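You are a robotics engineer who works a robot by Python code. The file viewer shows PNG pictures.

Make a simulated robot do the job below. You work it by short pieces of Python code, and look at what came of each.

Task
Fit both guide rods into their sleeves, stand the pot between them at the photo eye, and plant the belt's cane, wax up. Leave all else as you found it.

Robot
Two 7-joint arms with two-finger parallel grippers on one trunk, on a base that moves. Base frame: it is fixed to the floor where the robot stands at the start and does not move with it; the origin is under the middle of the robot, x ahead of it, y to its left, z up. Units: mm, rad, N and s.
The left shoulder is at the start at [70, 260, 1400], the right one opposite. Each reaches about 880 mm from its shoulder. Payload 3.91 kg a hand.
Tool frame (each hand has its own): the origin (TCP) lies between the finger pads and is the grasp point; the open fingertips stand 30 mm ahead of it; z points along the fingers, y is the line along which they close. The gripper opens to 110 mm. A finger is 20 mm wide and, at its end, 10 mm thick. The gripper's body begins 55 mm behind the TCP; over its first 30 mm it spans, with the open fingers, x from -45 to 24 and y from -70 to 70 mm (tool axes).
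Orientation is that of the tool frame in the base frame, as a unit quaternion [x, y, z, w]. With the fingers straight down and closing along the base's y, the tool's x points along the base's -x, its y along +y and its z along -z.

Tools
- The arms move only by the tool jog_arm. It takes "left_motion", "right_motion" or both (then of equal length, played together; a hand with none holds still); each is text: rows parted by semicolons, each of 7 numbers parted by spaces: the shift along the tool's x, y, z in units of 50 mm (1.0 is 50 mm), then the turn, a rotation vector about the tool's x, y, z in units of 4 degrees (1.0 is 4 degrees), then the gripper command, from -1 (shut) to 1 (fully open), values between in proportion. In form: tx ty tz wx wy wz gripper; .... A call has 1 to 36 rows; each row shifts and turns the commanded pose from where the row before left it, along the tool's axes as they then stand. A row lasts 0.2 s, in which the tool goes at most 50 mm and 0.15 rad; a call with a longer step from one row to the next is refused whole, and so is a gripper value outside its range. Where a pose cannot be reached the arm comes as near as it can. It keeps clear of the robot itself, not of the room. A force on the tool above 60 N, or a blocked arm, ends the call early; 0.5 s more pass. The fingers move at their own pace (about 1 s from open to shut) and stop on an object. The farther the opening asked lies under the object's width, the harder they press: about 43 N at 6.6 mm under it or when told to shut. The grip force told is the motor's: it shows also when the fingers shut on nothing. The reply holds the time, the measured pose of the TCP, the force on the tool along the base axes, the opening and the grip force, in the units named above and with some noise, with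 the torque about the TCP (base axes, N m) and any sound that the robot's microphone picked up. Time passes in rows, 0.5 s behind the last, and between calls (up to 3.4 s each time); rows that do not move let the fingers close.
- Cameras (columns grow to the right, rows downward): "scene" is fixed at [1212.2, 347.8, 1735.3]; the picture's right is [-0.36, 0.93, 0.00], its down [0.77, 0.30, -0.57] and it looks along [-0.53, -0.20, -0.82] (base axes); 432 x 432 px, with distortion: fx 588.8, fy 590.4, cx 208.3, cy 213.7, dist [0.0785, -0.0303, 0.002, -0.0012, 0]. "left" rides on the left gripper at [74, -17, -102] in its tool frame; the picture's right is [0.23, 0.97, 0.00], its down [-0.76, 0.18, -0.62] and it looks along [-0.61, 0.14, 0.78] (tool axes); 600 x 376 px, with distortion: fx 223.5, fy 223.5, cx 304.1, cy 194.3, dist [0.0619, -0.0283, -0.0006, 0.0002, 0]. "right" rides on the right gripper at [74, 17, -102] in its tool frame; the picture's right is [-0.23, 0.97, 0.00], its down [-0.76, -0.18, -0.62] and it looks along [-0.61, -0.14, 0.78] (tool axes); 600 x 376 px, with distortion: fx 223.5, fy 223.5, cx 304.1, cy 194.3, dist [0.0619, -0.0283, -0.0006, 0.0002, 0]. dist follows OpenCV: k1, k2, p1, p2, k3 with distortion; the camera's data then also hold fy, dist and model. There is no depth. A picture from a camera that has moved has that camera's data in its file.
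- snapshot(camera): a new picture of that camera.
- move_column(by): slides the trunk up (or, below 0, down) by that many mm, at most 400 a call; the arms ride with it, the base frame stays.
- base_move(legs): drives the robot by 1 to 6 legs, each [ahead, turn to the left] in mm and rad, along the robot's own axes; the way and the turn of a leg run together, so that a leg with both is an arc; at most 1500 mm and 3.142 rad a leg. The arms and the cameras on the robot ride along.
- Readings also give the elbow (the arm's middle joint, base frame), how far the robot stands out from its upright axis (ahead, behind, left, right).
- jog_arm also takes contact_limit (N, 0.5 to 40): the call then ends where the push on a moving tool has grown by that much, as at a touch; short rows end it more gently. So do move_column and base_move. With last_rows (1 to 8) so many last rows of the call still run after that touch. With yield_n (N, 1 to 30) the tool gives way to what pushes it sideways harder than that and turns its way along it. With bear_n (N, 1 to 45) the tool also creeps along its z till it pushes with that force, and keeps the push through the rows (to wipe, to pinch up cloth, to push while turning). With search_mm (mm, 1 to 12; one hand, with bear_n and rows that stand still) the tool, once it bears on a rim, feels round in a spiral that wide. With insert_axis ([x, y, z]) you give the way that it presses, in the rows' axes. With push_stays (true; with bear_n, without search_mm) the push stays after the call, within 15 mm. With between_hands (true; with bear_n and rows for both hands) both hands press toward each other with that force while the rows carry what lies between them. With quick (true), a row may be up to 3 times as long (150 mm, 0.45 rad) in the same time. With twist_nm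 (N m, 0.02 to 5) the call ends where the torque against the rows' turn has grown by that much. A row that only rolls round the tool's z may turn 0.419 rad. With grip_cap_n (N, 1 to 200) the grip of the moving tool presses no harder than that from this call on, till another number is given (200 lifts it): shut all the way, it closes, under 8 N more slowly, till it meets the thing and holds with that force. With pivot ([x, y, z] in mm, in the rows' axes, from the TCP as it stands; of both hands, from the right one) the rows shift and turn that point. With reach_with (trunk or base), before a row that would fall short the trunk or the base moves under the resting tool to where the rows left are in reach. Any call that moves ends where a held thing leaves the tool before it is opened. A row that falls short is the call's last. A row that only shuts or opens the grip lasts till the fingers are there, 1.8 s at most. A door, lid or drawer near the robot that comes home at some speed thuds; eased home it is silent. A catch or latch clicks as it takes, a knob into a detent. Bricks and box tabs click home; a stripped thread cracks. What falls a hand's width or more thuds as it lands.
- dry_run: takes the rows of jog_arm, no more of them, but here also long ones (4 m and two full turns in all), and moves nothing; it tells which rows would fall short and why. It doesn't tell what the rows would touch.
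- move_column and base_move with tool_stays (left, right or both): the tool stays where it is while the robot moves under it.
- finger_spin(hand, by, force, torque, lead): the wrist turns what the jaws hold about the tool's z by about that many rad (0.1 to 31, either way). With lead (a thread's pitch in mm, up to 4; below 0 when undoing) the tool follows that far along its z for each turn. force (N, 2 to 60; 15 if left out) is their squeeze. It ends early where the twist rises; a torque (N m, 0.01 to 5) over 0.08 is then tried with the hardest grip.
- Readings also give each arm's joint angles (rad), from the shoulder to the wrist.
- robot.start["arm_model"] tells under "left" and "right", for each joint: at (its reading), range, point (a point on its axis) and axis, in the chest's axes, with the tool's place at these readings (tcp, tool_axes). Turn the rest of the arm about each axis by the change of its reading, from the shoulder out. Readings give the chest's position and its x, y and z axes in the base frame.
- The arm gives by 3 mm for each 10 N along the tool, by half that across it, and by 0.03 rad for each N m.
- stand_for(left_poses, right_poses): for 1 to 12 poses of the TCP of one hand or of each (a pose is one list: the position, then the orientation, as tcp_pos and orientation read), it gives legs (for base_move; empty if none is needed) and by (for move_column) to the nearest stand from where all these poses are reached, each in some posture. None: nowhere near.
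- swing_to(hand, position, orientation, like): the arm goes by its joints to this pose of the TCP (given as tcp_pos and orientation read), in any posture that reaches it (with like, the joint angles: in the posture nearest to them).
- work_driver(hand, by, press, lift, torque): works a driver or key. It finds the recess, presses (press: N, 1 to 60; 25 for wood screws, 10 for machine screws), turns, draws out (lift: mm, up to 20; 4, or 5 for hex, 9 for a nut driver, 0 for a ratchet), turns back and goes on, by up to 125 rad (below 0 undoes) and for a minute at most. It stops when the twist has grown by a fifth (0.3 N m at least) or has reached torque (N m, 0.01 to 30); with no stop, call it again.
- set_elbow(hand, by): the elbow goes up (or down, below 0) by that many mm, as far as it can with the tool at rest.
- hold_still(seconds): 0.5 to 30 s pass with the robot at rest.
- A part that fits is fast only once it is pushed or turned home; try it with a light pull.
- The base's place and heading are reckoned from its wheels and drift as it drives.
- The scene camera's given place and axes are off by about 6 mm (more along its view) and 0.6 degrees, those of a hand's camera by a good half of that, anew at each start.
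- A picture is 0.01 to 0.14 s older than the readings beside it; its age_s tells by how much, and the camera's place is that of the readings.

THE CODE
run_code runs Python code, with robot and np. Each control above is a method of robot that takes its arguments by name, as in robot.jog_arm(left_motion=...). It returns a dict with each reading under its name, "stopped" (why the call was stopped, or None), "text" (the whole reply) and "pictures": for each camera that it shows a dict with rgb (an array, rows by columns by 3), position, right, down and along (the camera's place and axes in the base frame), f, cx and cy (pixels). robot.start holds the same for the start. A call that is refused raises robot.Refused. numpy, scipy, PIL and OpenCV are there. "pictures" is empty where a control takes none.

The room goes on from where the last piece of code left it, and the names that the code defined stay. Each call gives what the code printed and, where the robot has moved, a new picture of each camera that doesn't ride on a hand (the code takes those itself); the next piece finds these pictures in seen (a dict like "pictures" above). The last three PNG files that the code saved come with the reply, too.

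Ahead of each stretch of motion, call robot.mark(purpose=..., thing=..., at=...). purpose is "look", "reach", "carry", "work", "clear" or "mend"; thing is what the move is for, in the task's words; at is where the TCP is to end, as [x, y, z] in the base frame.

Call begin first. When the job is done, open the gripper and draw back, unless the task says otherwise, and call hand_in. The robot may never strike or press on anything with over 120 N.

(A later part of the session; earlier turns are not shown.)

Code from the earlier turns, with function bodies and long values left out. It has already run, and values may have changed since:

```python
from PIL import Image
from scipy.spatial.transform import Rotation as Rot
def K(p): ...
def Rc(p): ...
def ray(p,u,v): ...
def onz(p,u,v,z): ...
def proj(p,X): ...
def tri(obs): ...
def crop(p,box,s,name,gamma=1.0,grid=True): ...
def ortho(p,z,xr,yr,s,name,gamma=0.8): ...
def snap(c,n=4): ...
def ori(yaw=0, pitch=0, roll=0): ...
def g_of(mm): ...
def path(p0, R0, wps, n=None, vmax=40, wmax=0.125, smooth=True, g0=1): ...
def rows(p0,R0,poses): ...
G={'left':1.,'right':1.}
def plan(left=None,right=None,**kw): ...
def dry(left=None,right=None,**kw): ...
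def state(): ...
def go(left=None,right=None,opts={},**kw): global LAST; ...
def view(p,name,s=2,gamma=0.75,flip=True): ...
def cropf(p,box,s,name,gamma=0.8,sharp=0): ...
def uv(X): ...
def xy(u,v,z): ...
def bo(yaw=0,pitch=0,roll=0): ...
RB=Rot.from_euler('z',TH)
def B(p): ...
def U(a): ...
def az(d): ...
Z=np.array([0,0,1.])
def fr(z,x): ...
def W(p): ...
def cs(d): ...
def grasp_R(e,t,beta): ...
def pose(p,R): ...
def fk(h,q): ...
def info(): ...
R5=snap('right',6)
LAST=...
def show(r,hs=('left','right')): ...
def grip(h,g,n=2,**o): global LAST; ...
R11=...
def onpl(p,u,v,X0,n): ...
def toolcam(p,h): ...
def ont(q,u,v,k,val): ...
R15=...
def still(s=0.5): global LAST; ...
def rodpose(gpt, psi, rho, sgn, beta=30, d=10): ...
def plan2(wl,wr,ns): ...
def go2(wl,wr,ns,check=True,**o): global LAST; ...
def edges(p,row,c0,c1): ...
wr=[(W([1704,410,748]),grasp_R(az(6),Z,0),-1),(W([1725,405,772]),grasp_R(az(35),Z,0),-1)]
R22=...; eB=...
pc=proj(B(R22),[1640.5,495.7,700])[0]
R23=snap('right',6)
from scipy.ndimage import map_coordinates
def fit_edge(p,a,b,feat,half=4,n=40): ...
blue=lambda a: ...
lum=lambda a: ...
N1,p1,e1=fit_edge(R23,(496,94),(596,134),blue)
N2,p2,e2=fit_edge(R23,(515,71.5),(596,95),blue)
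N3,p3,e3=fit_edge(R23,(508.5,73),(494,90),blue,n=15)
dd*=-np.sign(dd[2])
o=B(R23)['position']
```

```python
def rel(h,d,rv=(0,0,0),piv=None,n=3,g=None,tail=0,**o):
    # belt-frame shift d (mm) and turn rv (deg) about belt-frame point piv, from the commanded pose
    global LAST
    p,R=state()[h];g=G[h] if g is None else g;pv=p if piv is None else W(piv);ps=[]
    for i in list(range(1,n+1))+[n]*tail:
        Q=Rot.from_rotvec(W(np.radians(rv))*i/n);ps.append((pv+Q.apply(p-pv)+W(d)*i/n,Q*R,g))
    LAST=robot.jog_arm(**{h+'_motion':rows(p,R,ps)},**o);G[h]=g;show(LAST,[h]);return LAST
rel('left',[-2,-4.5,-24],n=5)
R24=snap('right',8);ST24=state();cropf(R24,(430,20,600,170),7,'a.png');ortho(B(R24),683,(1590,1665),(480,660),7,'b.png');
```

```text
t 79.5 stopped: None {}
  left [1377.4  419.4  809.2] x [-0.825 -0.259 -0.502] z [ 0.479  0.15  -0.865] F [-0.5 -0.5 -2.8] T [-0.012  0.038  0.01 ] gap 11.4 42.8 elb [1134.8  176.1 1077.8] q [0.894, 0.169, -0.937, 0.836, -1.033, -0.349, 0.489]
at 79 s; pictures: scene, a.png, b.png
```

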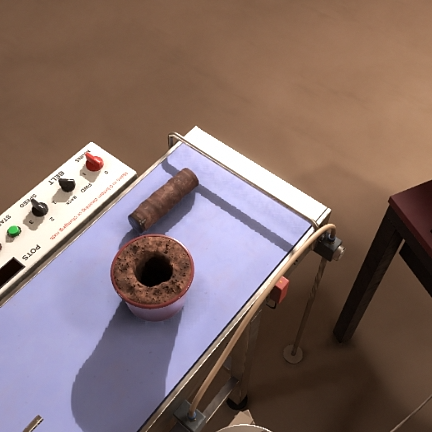

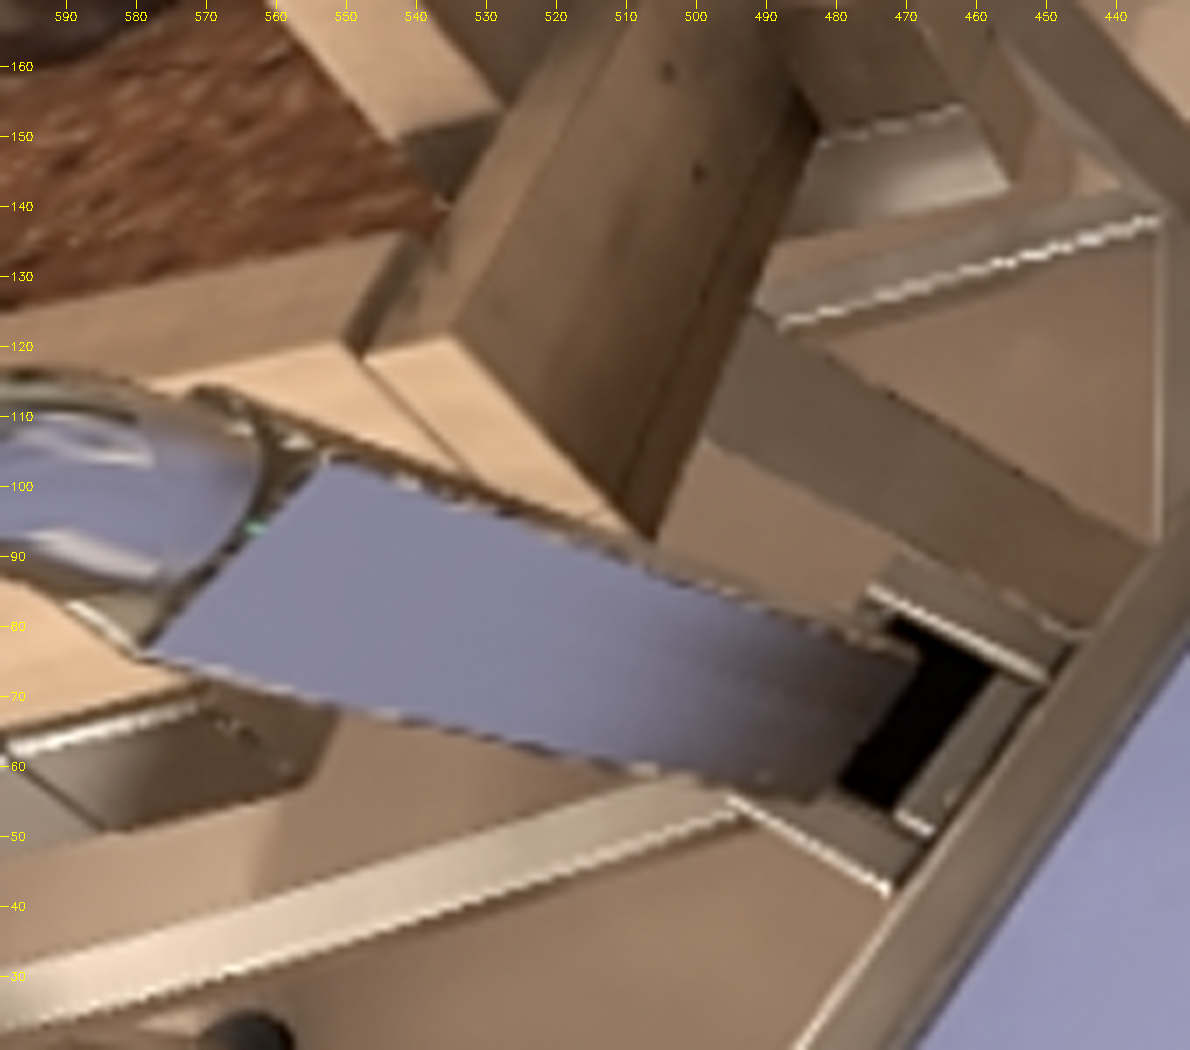

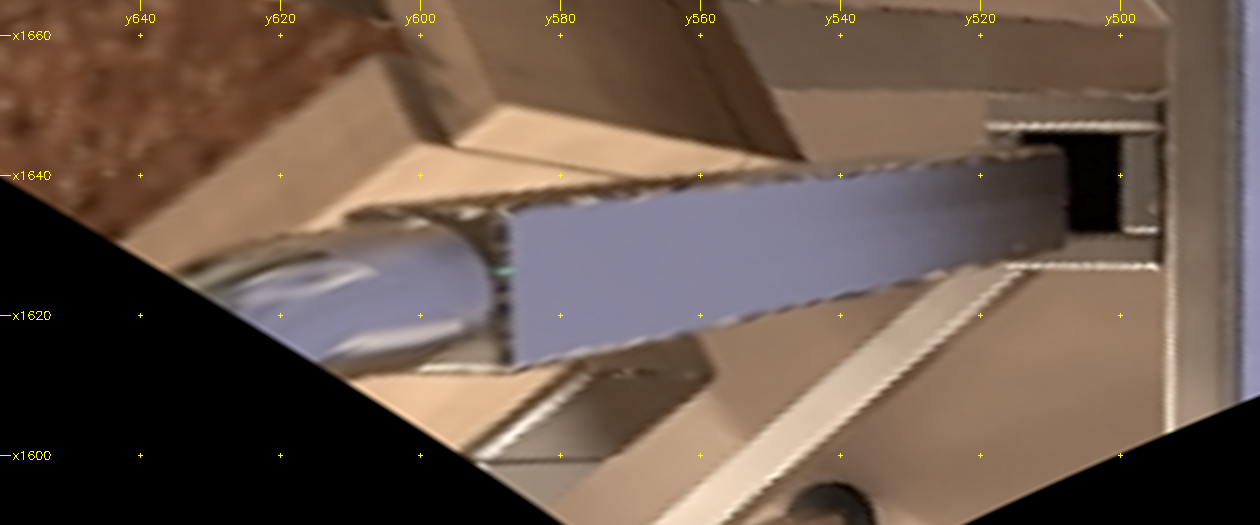

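```python
robot.mark(purpose='work',thing='long guide rod into the far sleeve',at=W([1378,419,745]).round().tolist())
rel('left',[1.2,0,-10],rv=[0,0.7,0],piv=[1638,506,695],n=4)
def pegview(n=6,z=683,box=((1615,1665),(485,595))):
    p=snap('right',n);ortho(B(p),z,box[0],box[1],12,'b.png');return p
R25=pegview()
```

```text
t 80.5 stopped: None {}
  left [1379.7  418.4  802.1] x [-0.832 -0.26  -0.49 ] z [ 0.466  0.15  -0.872] F [ 0.1  0.1 -2.8] T [-0.028  0.022  0.   ] gap 11.4 43.2 elb [1143.8  179.2 1078. ] q [0.899, 0.15, -0.949, 0.792, -1.019, -0.346, 0.471]
at 81 s; pictures: scene, b.png
```

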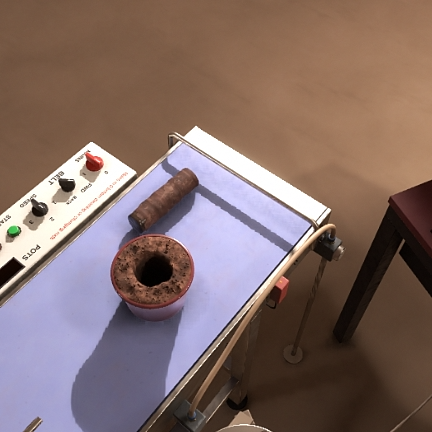

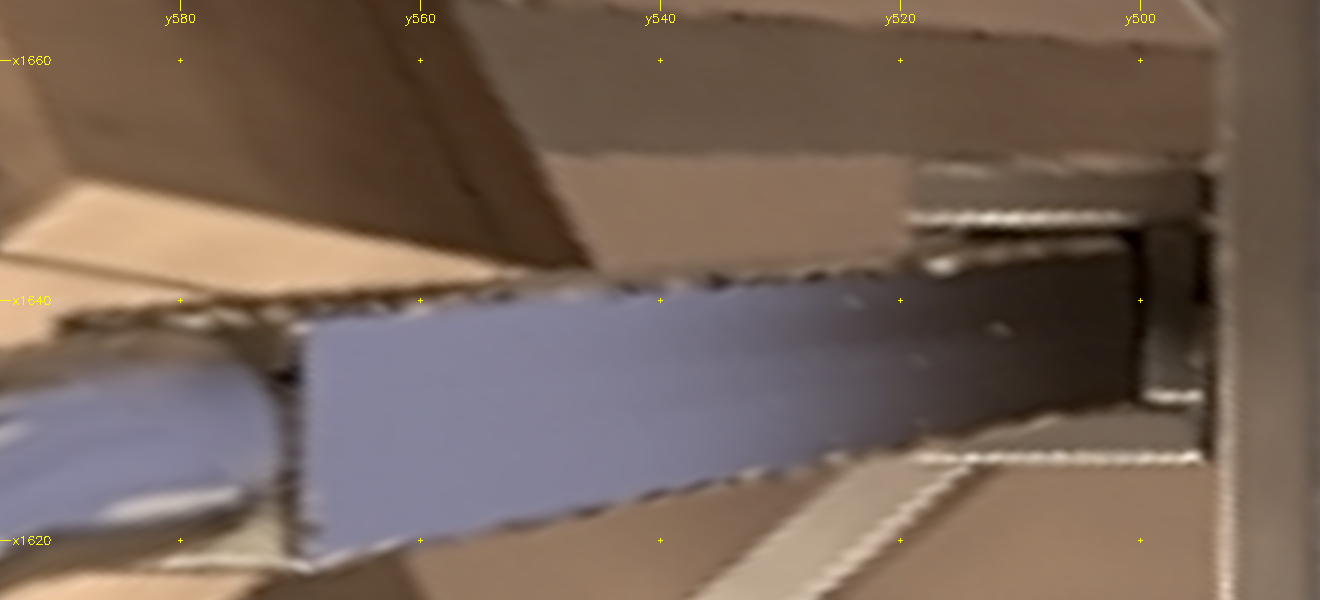

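```python
rel('left',[0.5,0.5,-4],n=3)
R26=pegview()
```

```text
t 81.4 stopped: None {}
  left [1380.3  420.9  798.4] x [-0.829 -0.26  -0.495] z [ 0.472  0.148 -0.869] F [ 0.8 -0.3 -2.5] T [-0.026 -0.05  -0.01 ] gap 11.4 43.2 elb [1143.2  175.8 1079.3] q [0.897, 0.147, -0.953, 0.777, -1.007, -0.333, 0.456]
at 81 s; pictures: scene, b.png
```

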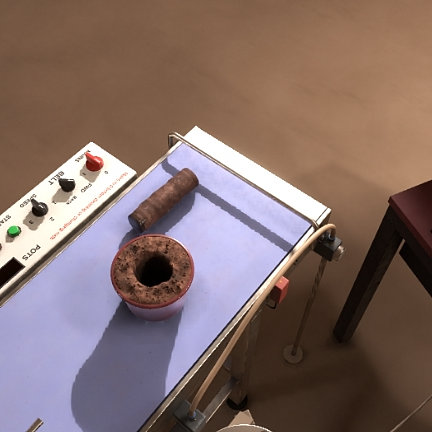

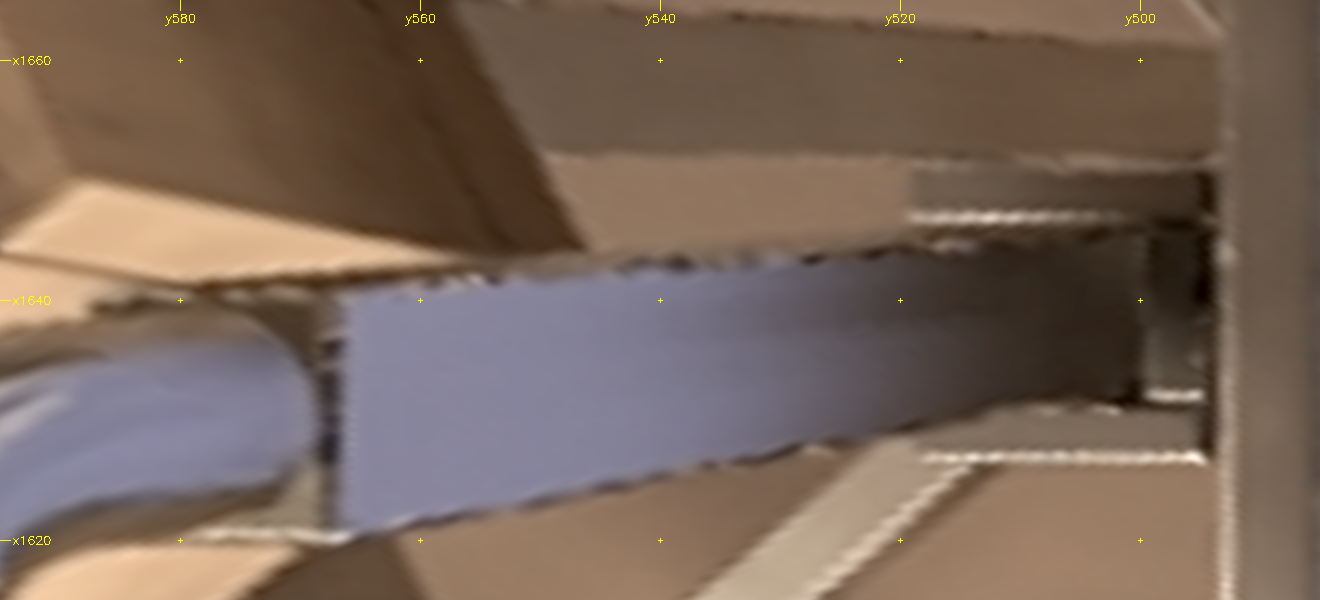

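```python
rel('left',[-0.4,0,-3],n=3)
R27=pegview()
a=[cropf(p,(445,35,505,95),8,'a.png',0.5) for p in (R25,R26,R27)];Image.fromarray(np.hstack(a)).save('a.png')
```

```text
t 82.1 stopped: None {}
  left [1378.9  420.7  796.4] x [-0.826 -0.259 -0.5  ] z [ 0.477  0.152 -0.866] F [-1.  -0.2 -2. ] T [ 0.089 -0.244  0.03 ] gap 11.4 42.5 elb [1146.8  175.9 1077.6] q [0.895, 0.145, -0.953, 0.766, -0.998, -0.323, 0.445]
at 82 s; pictures: scene, b.png, a.png
```

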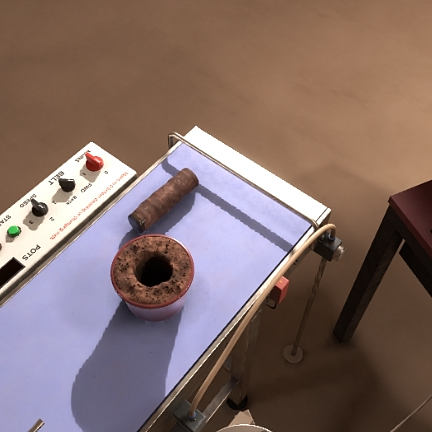

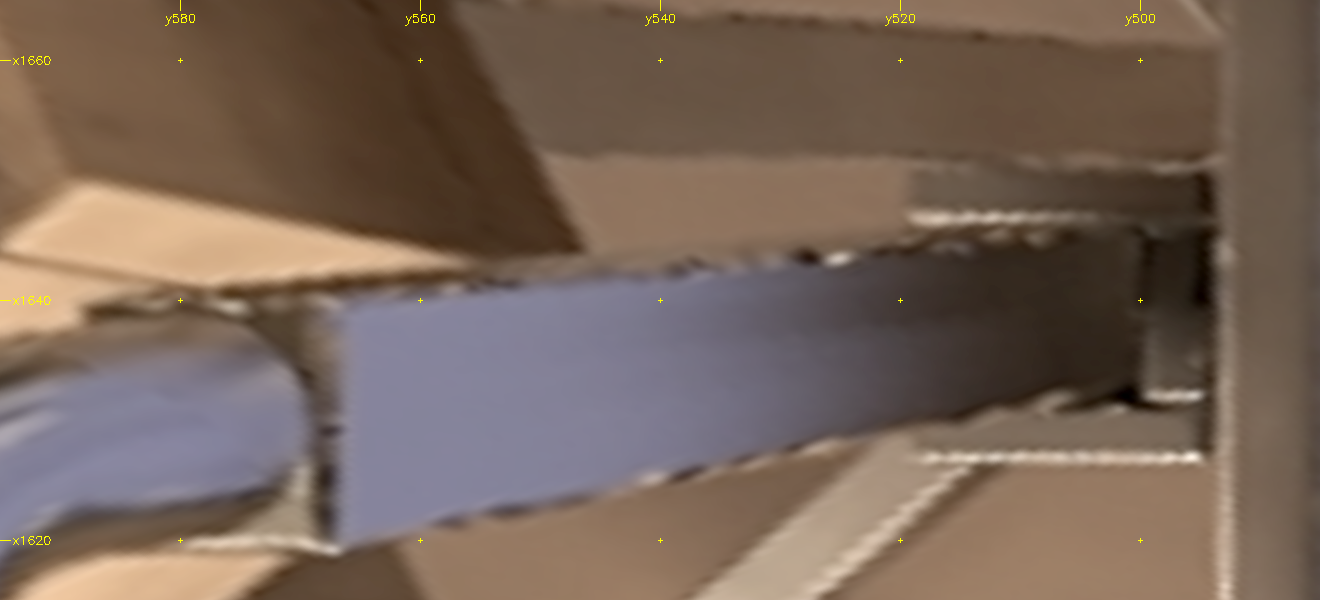

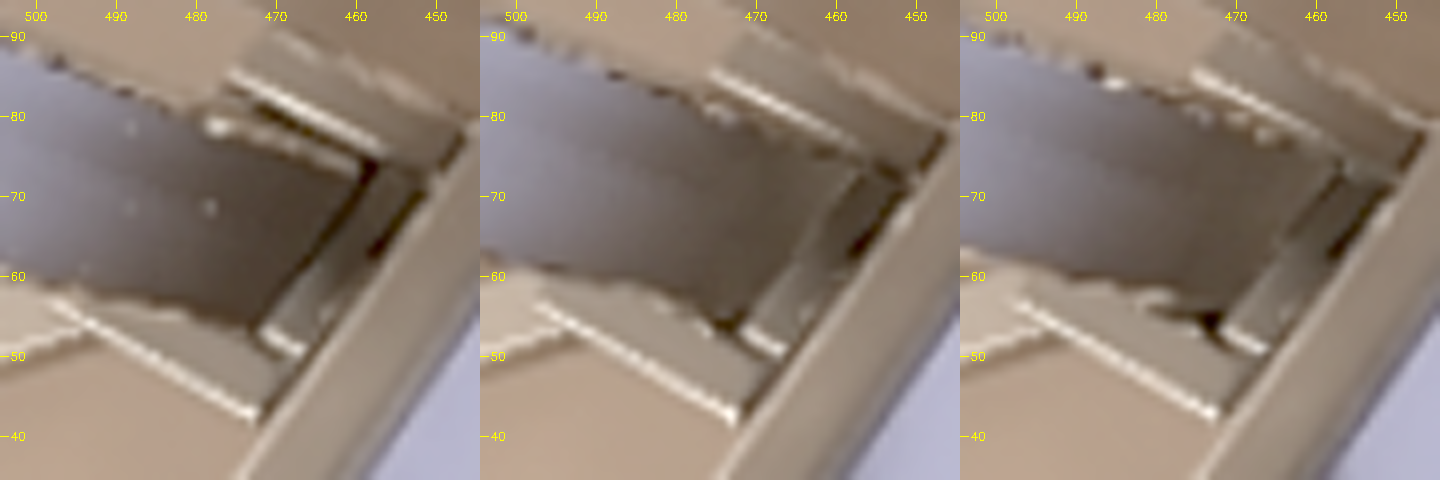

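```python
rel('left',[-1.0,0,0],n=3)
R28=pegview()
a=[cropf(p,(445,35,505,95),8,'a.png',0.5) for p in (R22,R27,R28)];Image.fromarray(np.hstack(a)).save('a.png')
```

```text
t 83.0 stopped: None {}
  left [1378.8  420.3  795.2] x [-0.827 -0.259 -0.499] z [ 0.475  0.151 -0.867] F [-0.5  0.3 -2.3] T [ 0.054 -0.298  0.   ] gap 11.4 43.2 elb [1145.4  176.  1080.1] q [0.894, 0.145, -0.953, 0.768, -0.997, -0.325, 0.445]
at 83 s; pictures: scene, b.png, a.png
```

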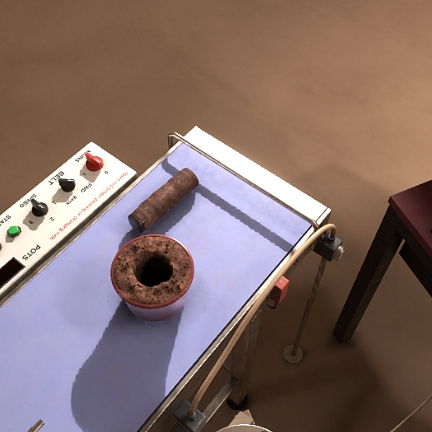

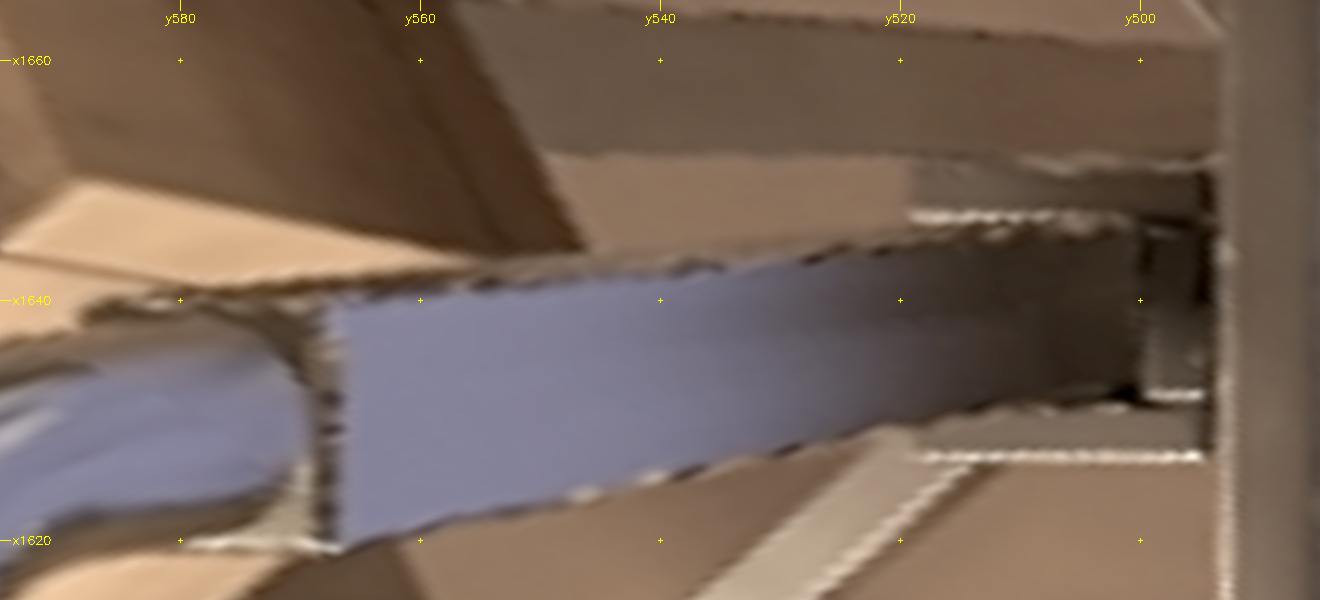

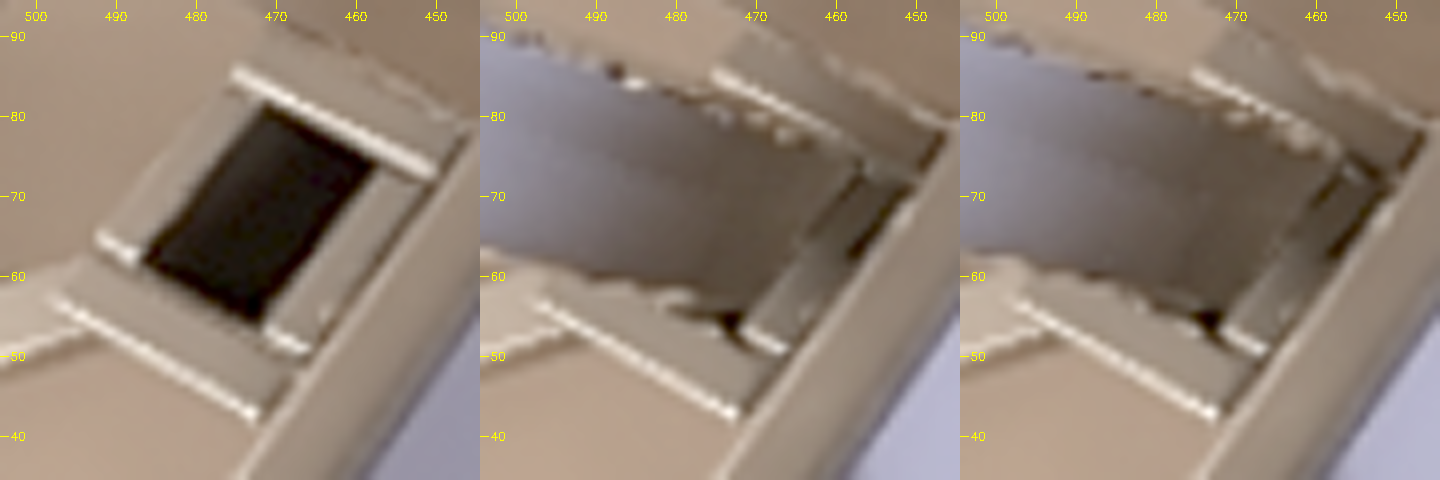

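```python
rel('left',[-1.6,0,0],n=4)
R29=pegview()
a=[cropf(p,(445,35,505,95),8,'a.png',0.5) for p in (R22,R28,R29)];Image.fromarray(np.hstack(a)).save('a.png')
```

```text
t 83.9 stopped: None {}
  left [1376.8  420.8  795.2] x [-0.829 -0.258 -0.497] z [ 0.474  0.15  -0.868] F [ 0.8  0.4 -2.4] T [ 0.089 -0.276 -0.02 ] gap 11.4 42.7 elb [1146.9  176.8 1077.9] q [0.895, 0.147, -0.953, 0.766, -1.0, -0.325, 0.445]
at 84 s; pictures: scene, b.png, a.png
```

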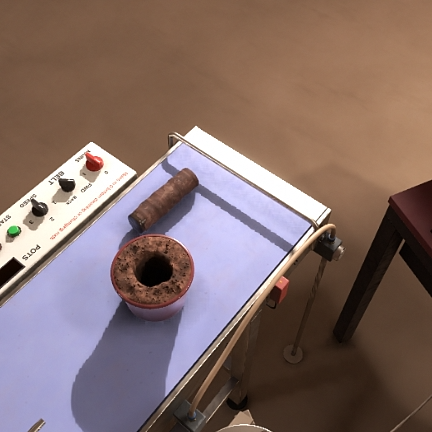

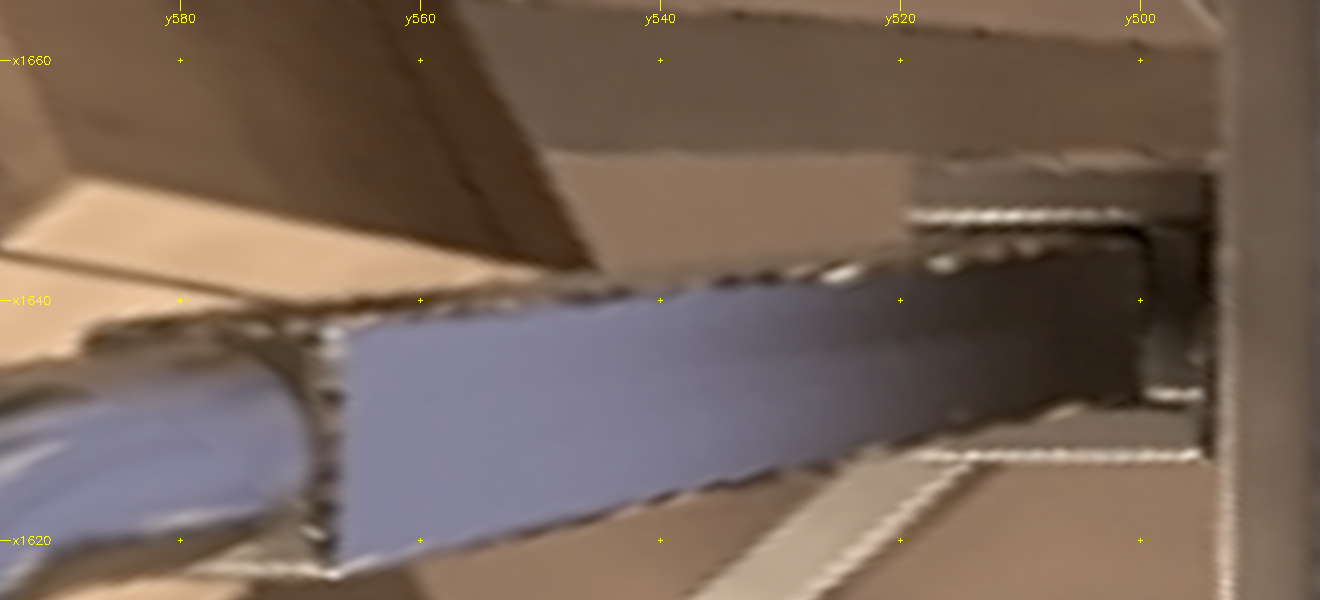

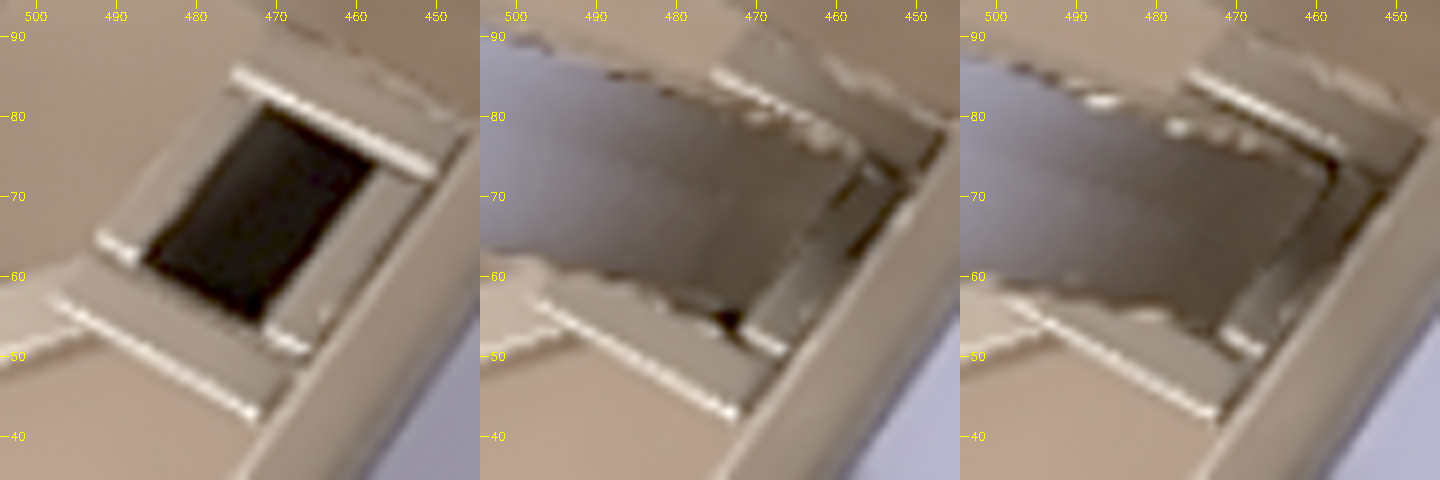

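```python
rel('left',[0.4,1.0,0],n=4)
R30=pegview()
a=[cropf(p,(445,35,505,95),8,'a.png',0.5) for p in (R22,R29,R30)];Image.fromarray(np.hstack(a)).save('a.png')
```

```text
t 84.9 stopped: None {}
  left [1376.7  421.1  795.1] x [-0.829 -0.258 -0.497] z [ 0.474  0.148 -0.868] F [-0.1 -0.7 -1.2] T [-0.002 -0.221 -0.03 ] gap 11.4 42.8 elb [1144.6  177.7 1079.1] q [0.897, 0.145, -0.955, 0.759, -1.0, -0.321, 0.442]
at 85 s; pictures: scene, b.png, a.png
```

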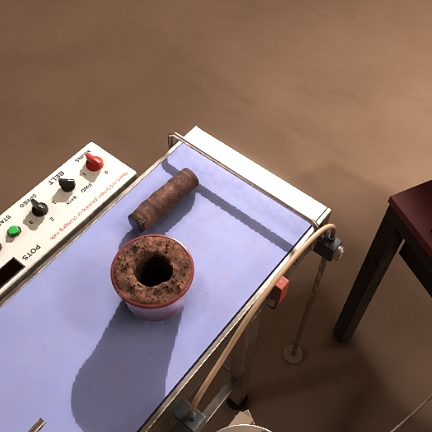

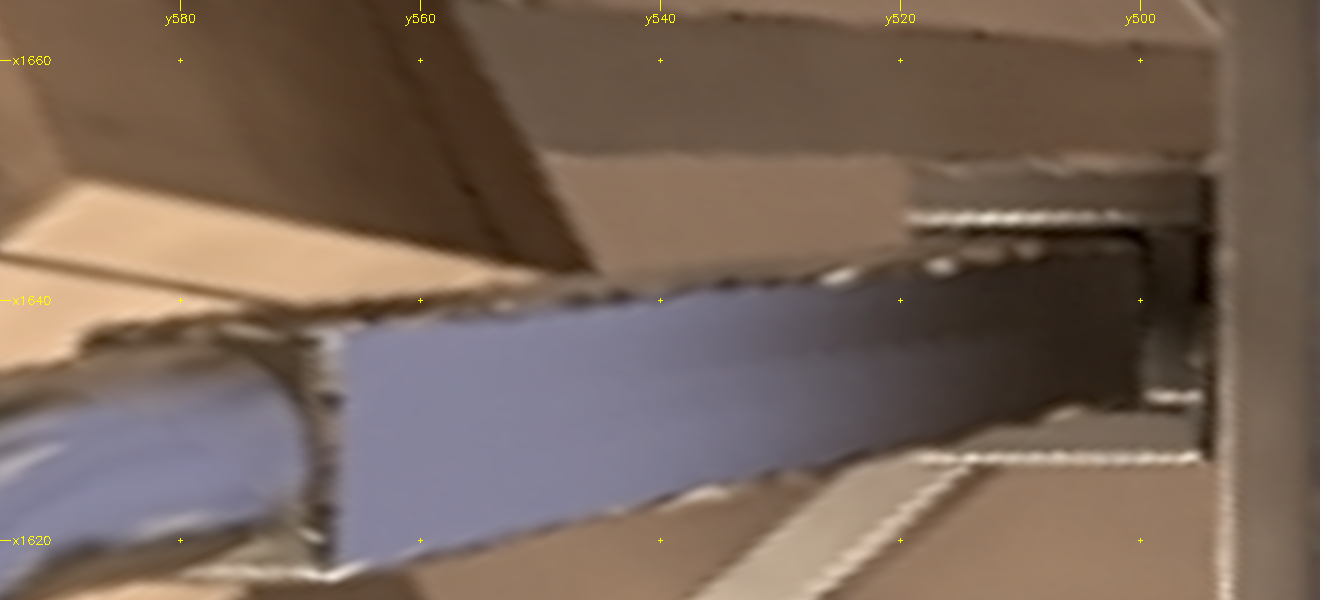

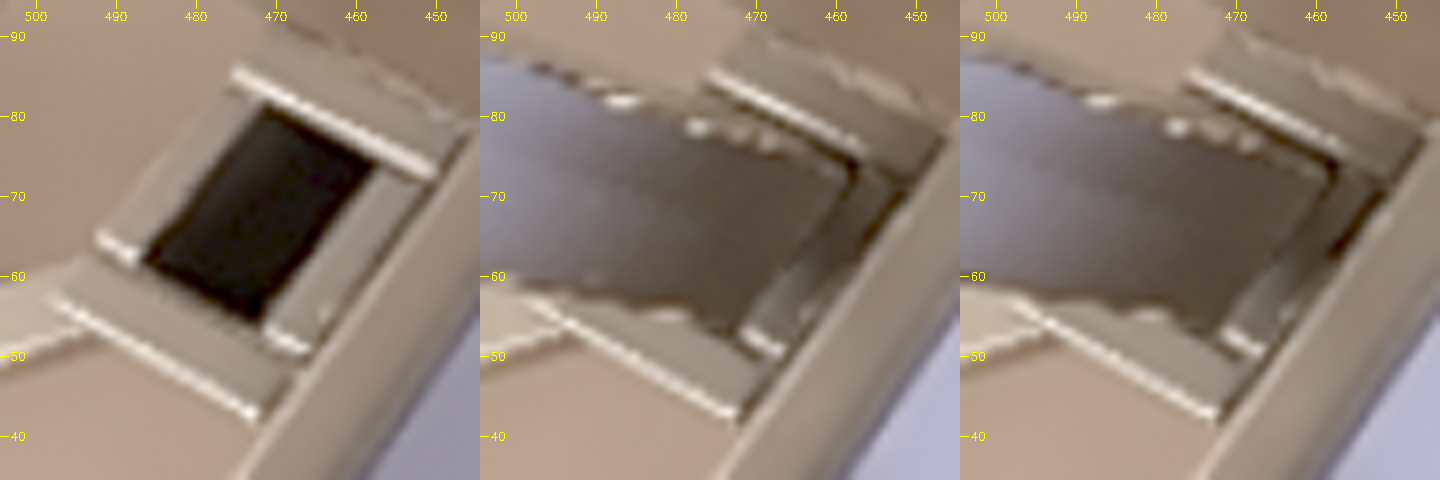

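```python
rel('left',[0.5,1.1,0],n=4)
R31=pegview()
a=[cropf(p,(445,35,505,95),8,'a.png',0.5) for p in (R22,R30,R31)];Image.fromarray(np.hstack(a)).save('a.png')
```

```text
t 85.7 stopped: None {}
  left [1377.   421.2  795.3] x [-0.83  -0.258 -0.495] z [ 0.472  0.148 -0.869] F [-0.2  0.  -1.6] T [ 0.03  -0.222 -0.03 ] gap 11.4 43.3 elb [1144.6  177.7 1079.1] q [0.897, 0.145, -0.955, 0.759, -1.0, -0.323, 0.443]
at 86 s; pictures: scene, b.png, a.png
```

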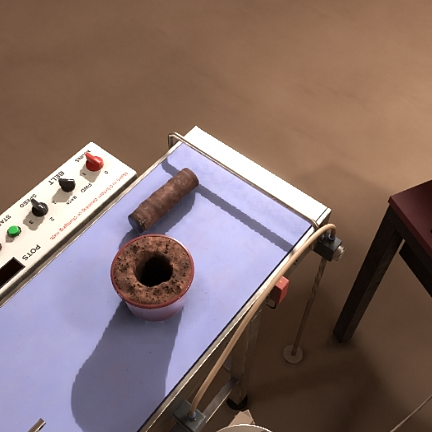

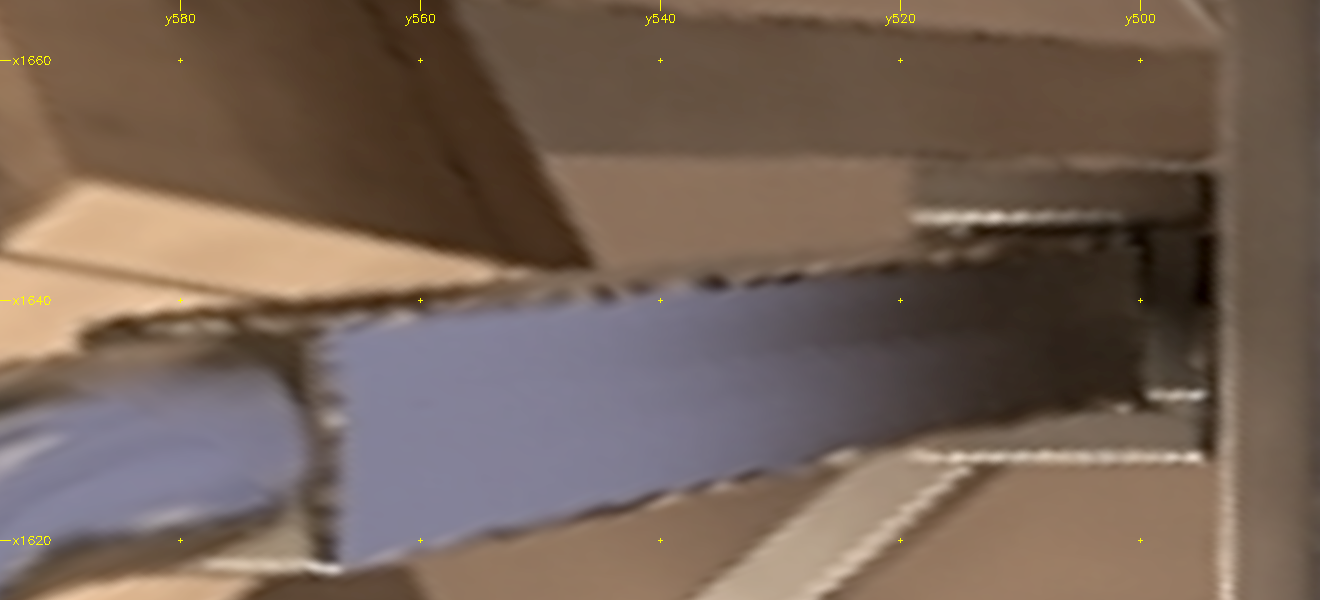

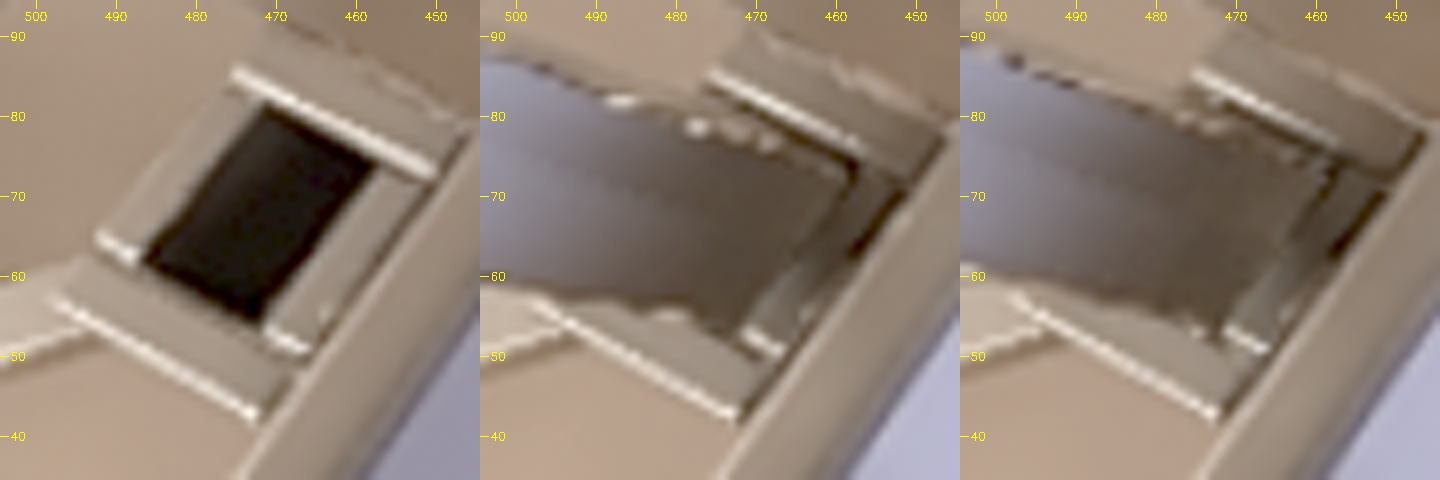

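```python
rel('left',[0.2,1.6,0],n=5)
R32=pegview()
a=[cropf(p,(445,35,505,95),8,'a.png',0.5) for p in (R22,R31,R32)];Image.fromarray(np.hstack(a)).save('a.png')
```

```text
t 86.8 stopped: None {}
  left [1377.8  423.9  795. ] x [-0.833 -0.257 -0.49 ] z [ 0.468  0.146 -0.872] F [-0.4 -1.  -2.6] T [-0.039 -0.076 -0.04 ] gap 11.4 42.9 elb [1149.6  180.  1083. ] q [0.908, 0.136, -0.958, 0.737, -1.002, -0.318, 0.435]
at 87 s; pictures: scene, b.png, a.png
```

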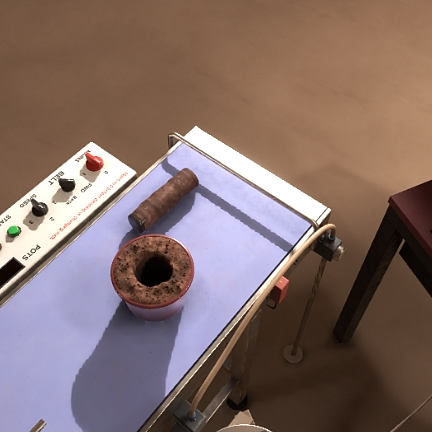

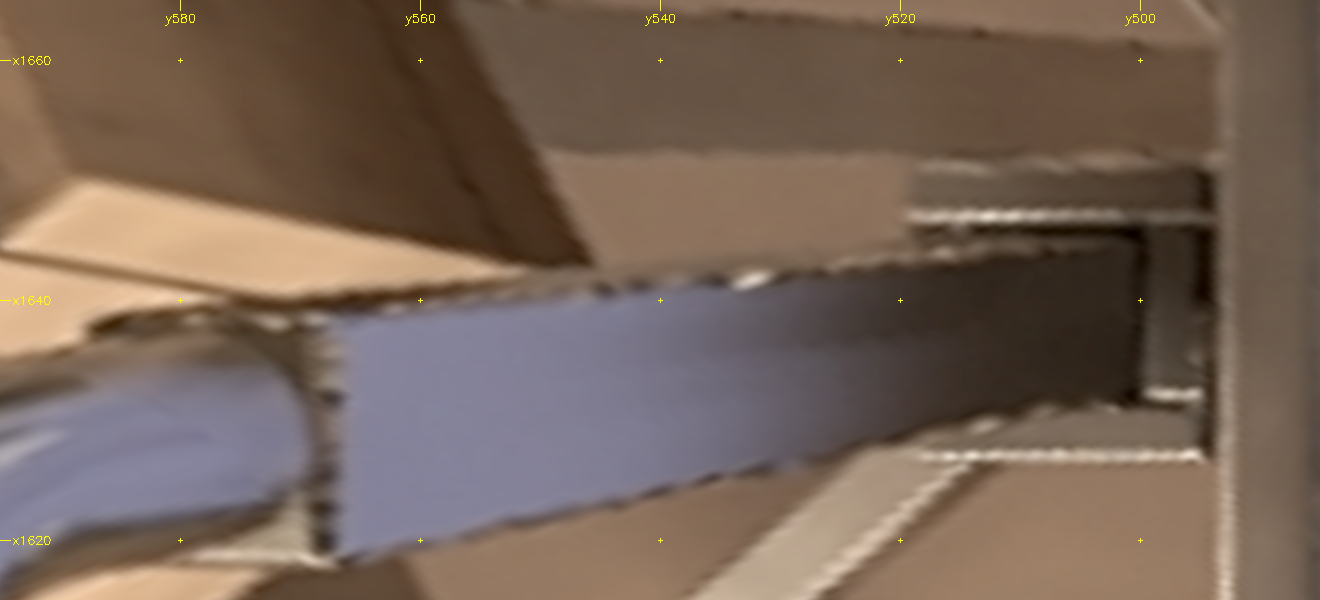

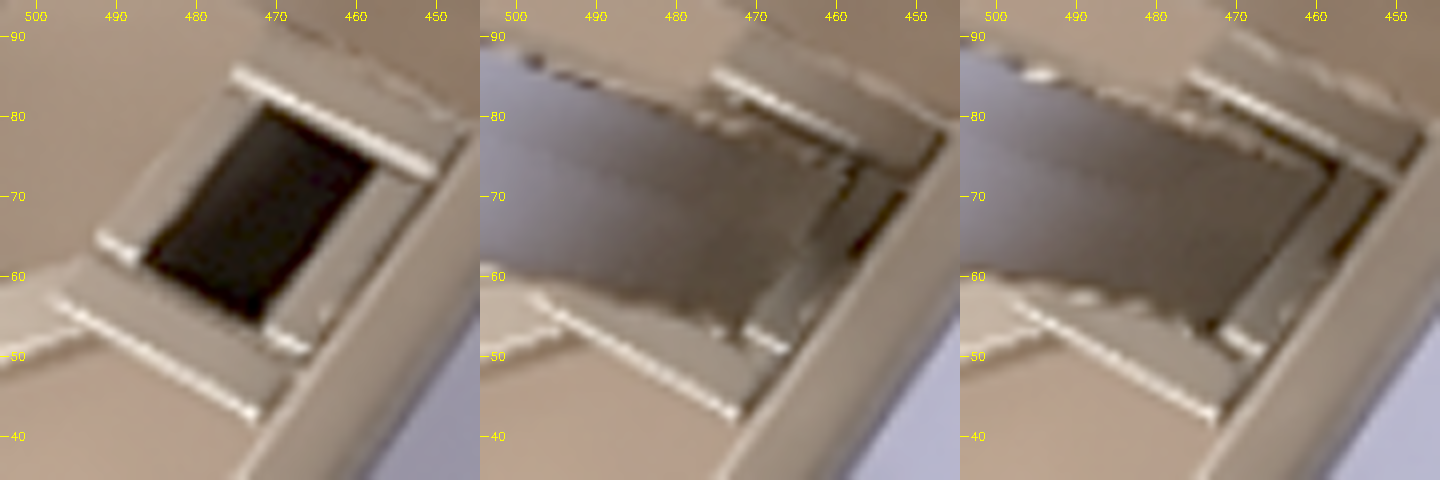

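```python
rel('left',[0,-0.8,-12],n=6)
R33=pegview()
```

```text
t 88.4 stopped: None {}
  left [1378.6  423.5  783.6] x [-0.829 -0.261 -0.495] z [ 0.473  0.146 -0.869] F [ 0.4  0.6 -2.7] T [-0.03  -0.136 -0.14 ] gap 11.4 43.0 elb [1157.3  175.9 1080.5] q [0.904, 0.117, -0.969, 0.675, -0.972, -0.29, 0.398]
at 88 s; pictures: scene, b.png
```

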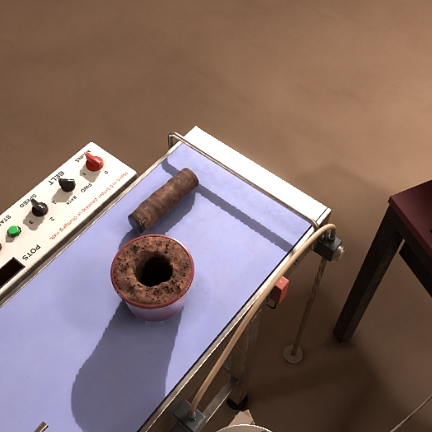

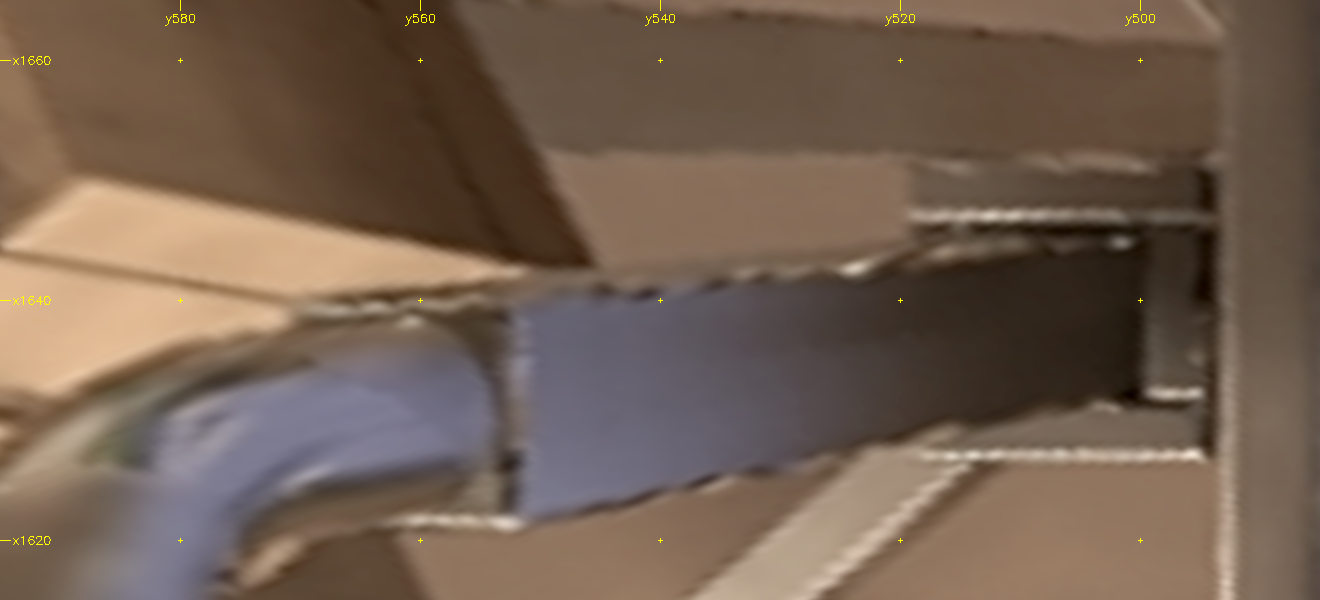

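```python
rel('left',[0,-1.2,-22],n=8)
R34=pegview()
```

```text
t 90.2 stopped: None {}
  left [1375.6  422.   764.9] x [-0.828 -0.257 -0.499] z [ 0.475  0.153 -0.867] F [-5.6 -3.9  8. ] T [ 0.115 -0.162 -0.27 ] gap 11.4 42.4 elb [1167.3  178.5 1077.8] q [0.902, 0.087, -0.99, 0.574, -0.927, -0.236, 0.33]
at 90 s; pictures: scene, b.png
```

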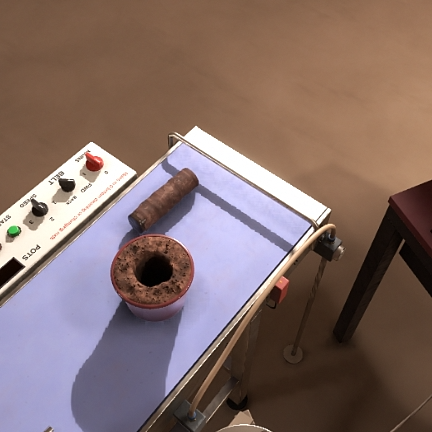

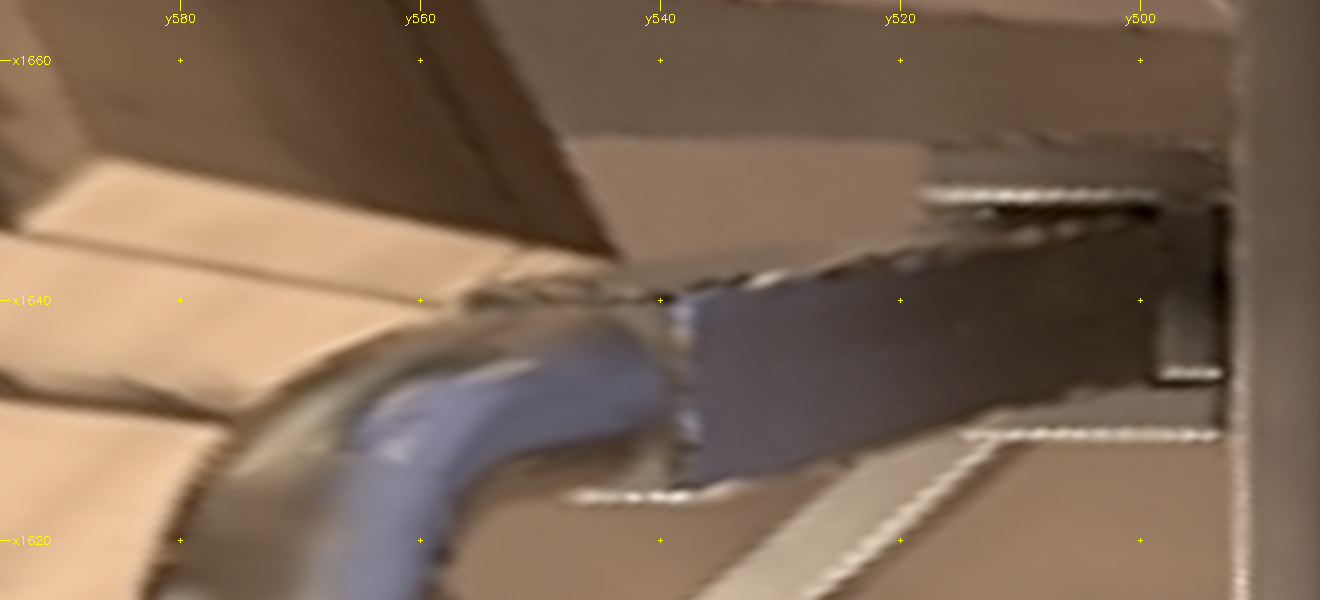

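```python
def gpt(h='left'):
    p,R=state()[h];return RB.inv().apply(p+R.apply([0,0,10]))
rel('left',[-0.3,-0.5,11.5],rv=2.7*az(107.6),piv=gpt(),n=5)
R35=pegview();info()
```

```text
t 91.7 stopped: None {}
  left [1379.4  421.2  772.8] x [-0.856 -0.267 -0.442] z [ 0.422  0.132 -0.897] F [ 2.4 -0.7 -3.6] T [-0.12   0.014 -0.28 ] gap 11.4 43.5 elb [1171.9  182.2 1081. ] q [0.92, 0.08, -0.997, 0.609, -0.967, -0.316, 0.387]
base [1427.9 -202.     0. ] 89.1 chest z 1301.3
left [1379.4  421.2  772.8] x [-0.856 -0.267 -0.442] z [ 0.422  0.132 -0.897] F [ 2.4 -0.7 -3.6] T [-0.12   0.014 -0.28 ] gap 11.4 43.5
right [1724.8  406.1  771.4] x [-0.821 -0.571  0.   ] z [ 0.001 -0.002 -1.   ] F [ 0.6 -0.6 -2.7] T [0.007 0.044 0.02 ] gap 11.0 43.4
at 92 s; pictures: scene, b.png
```

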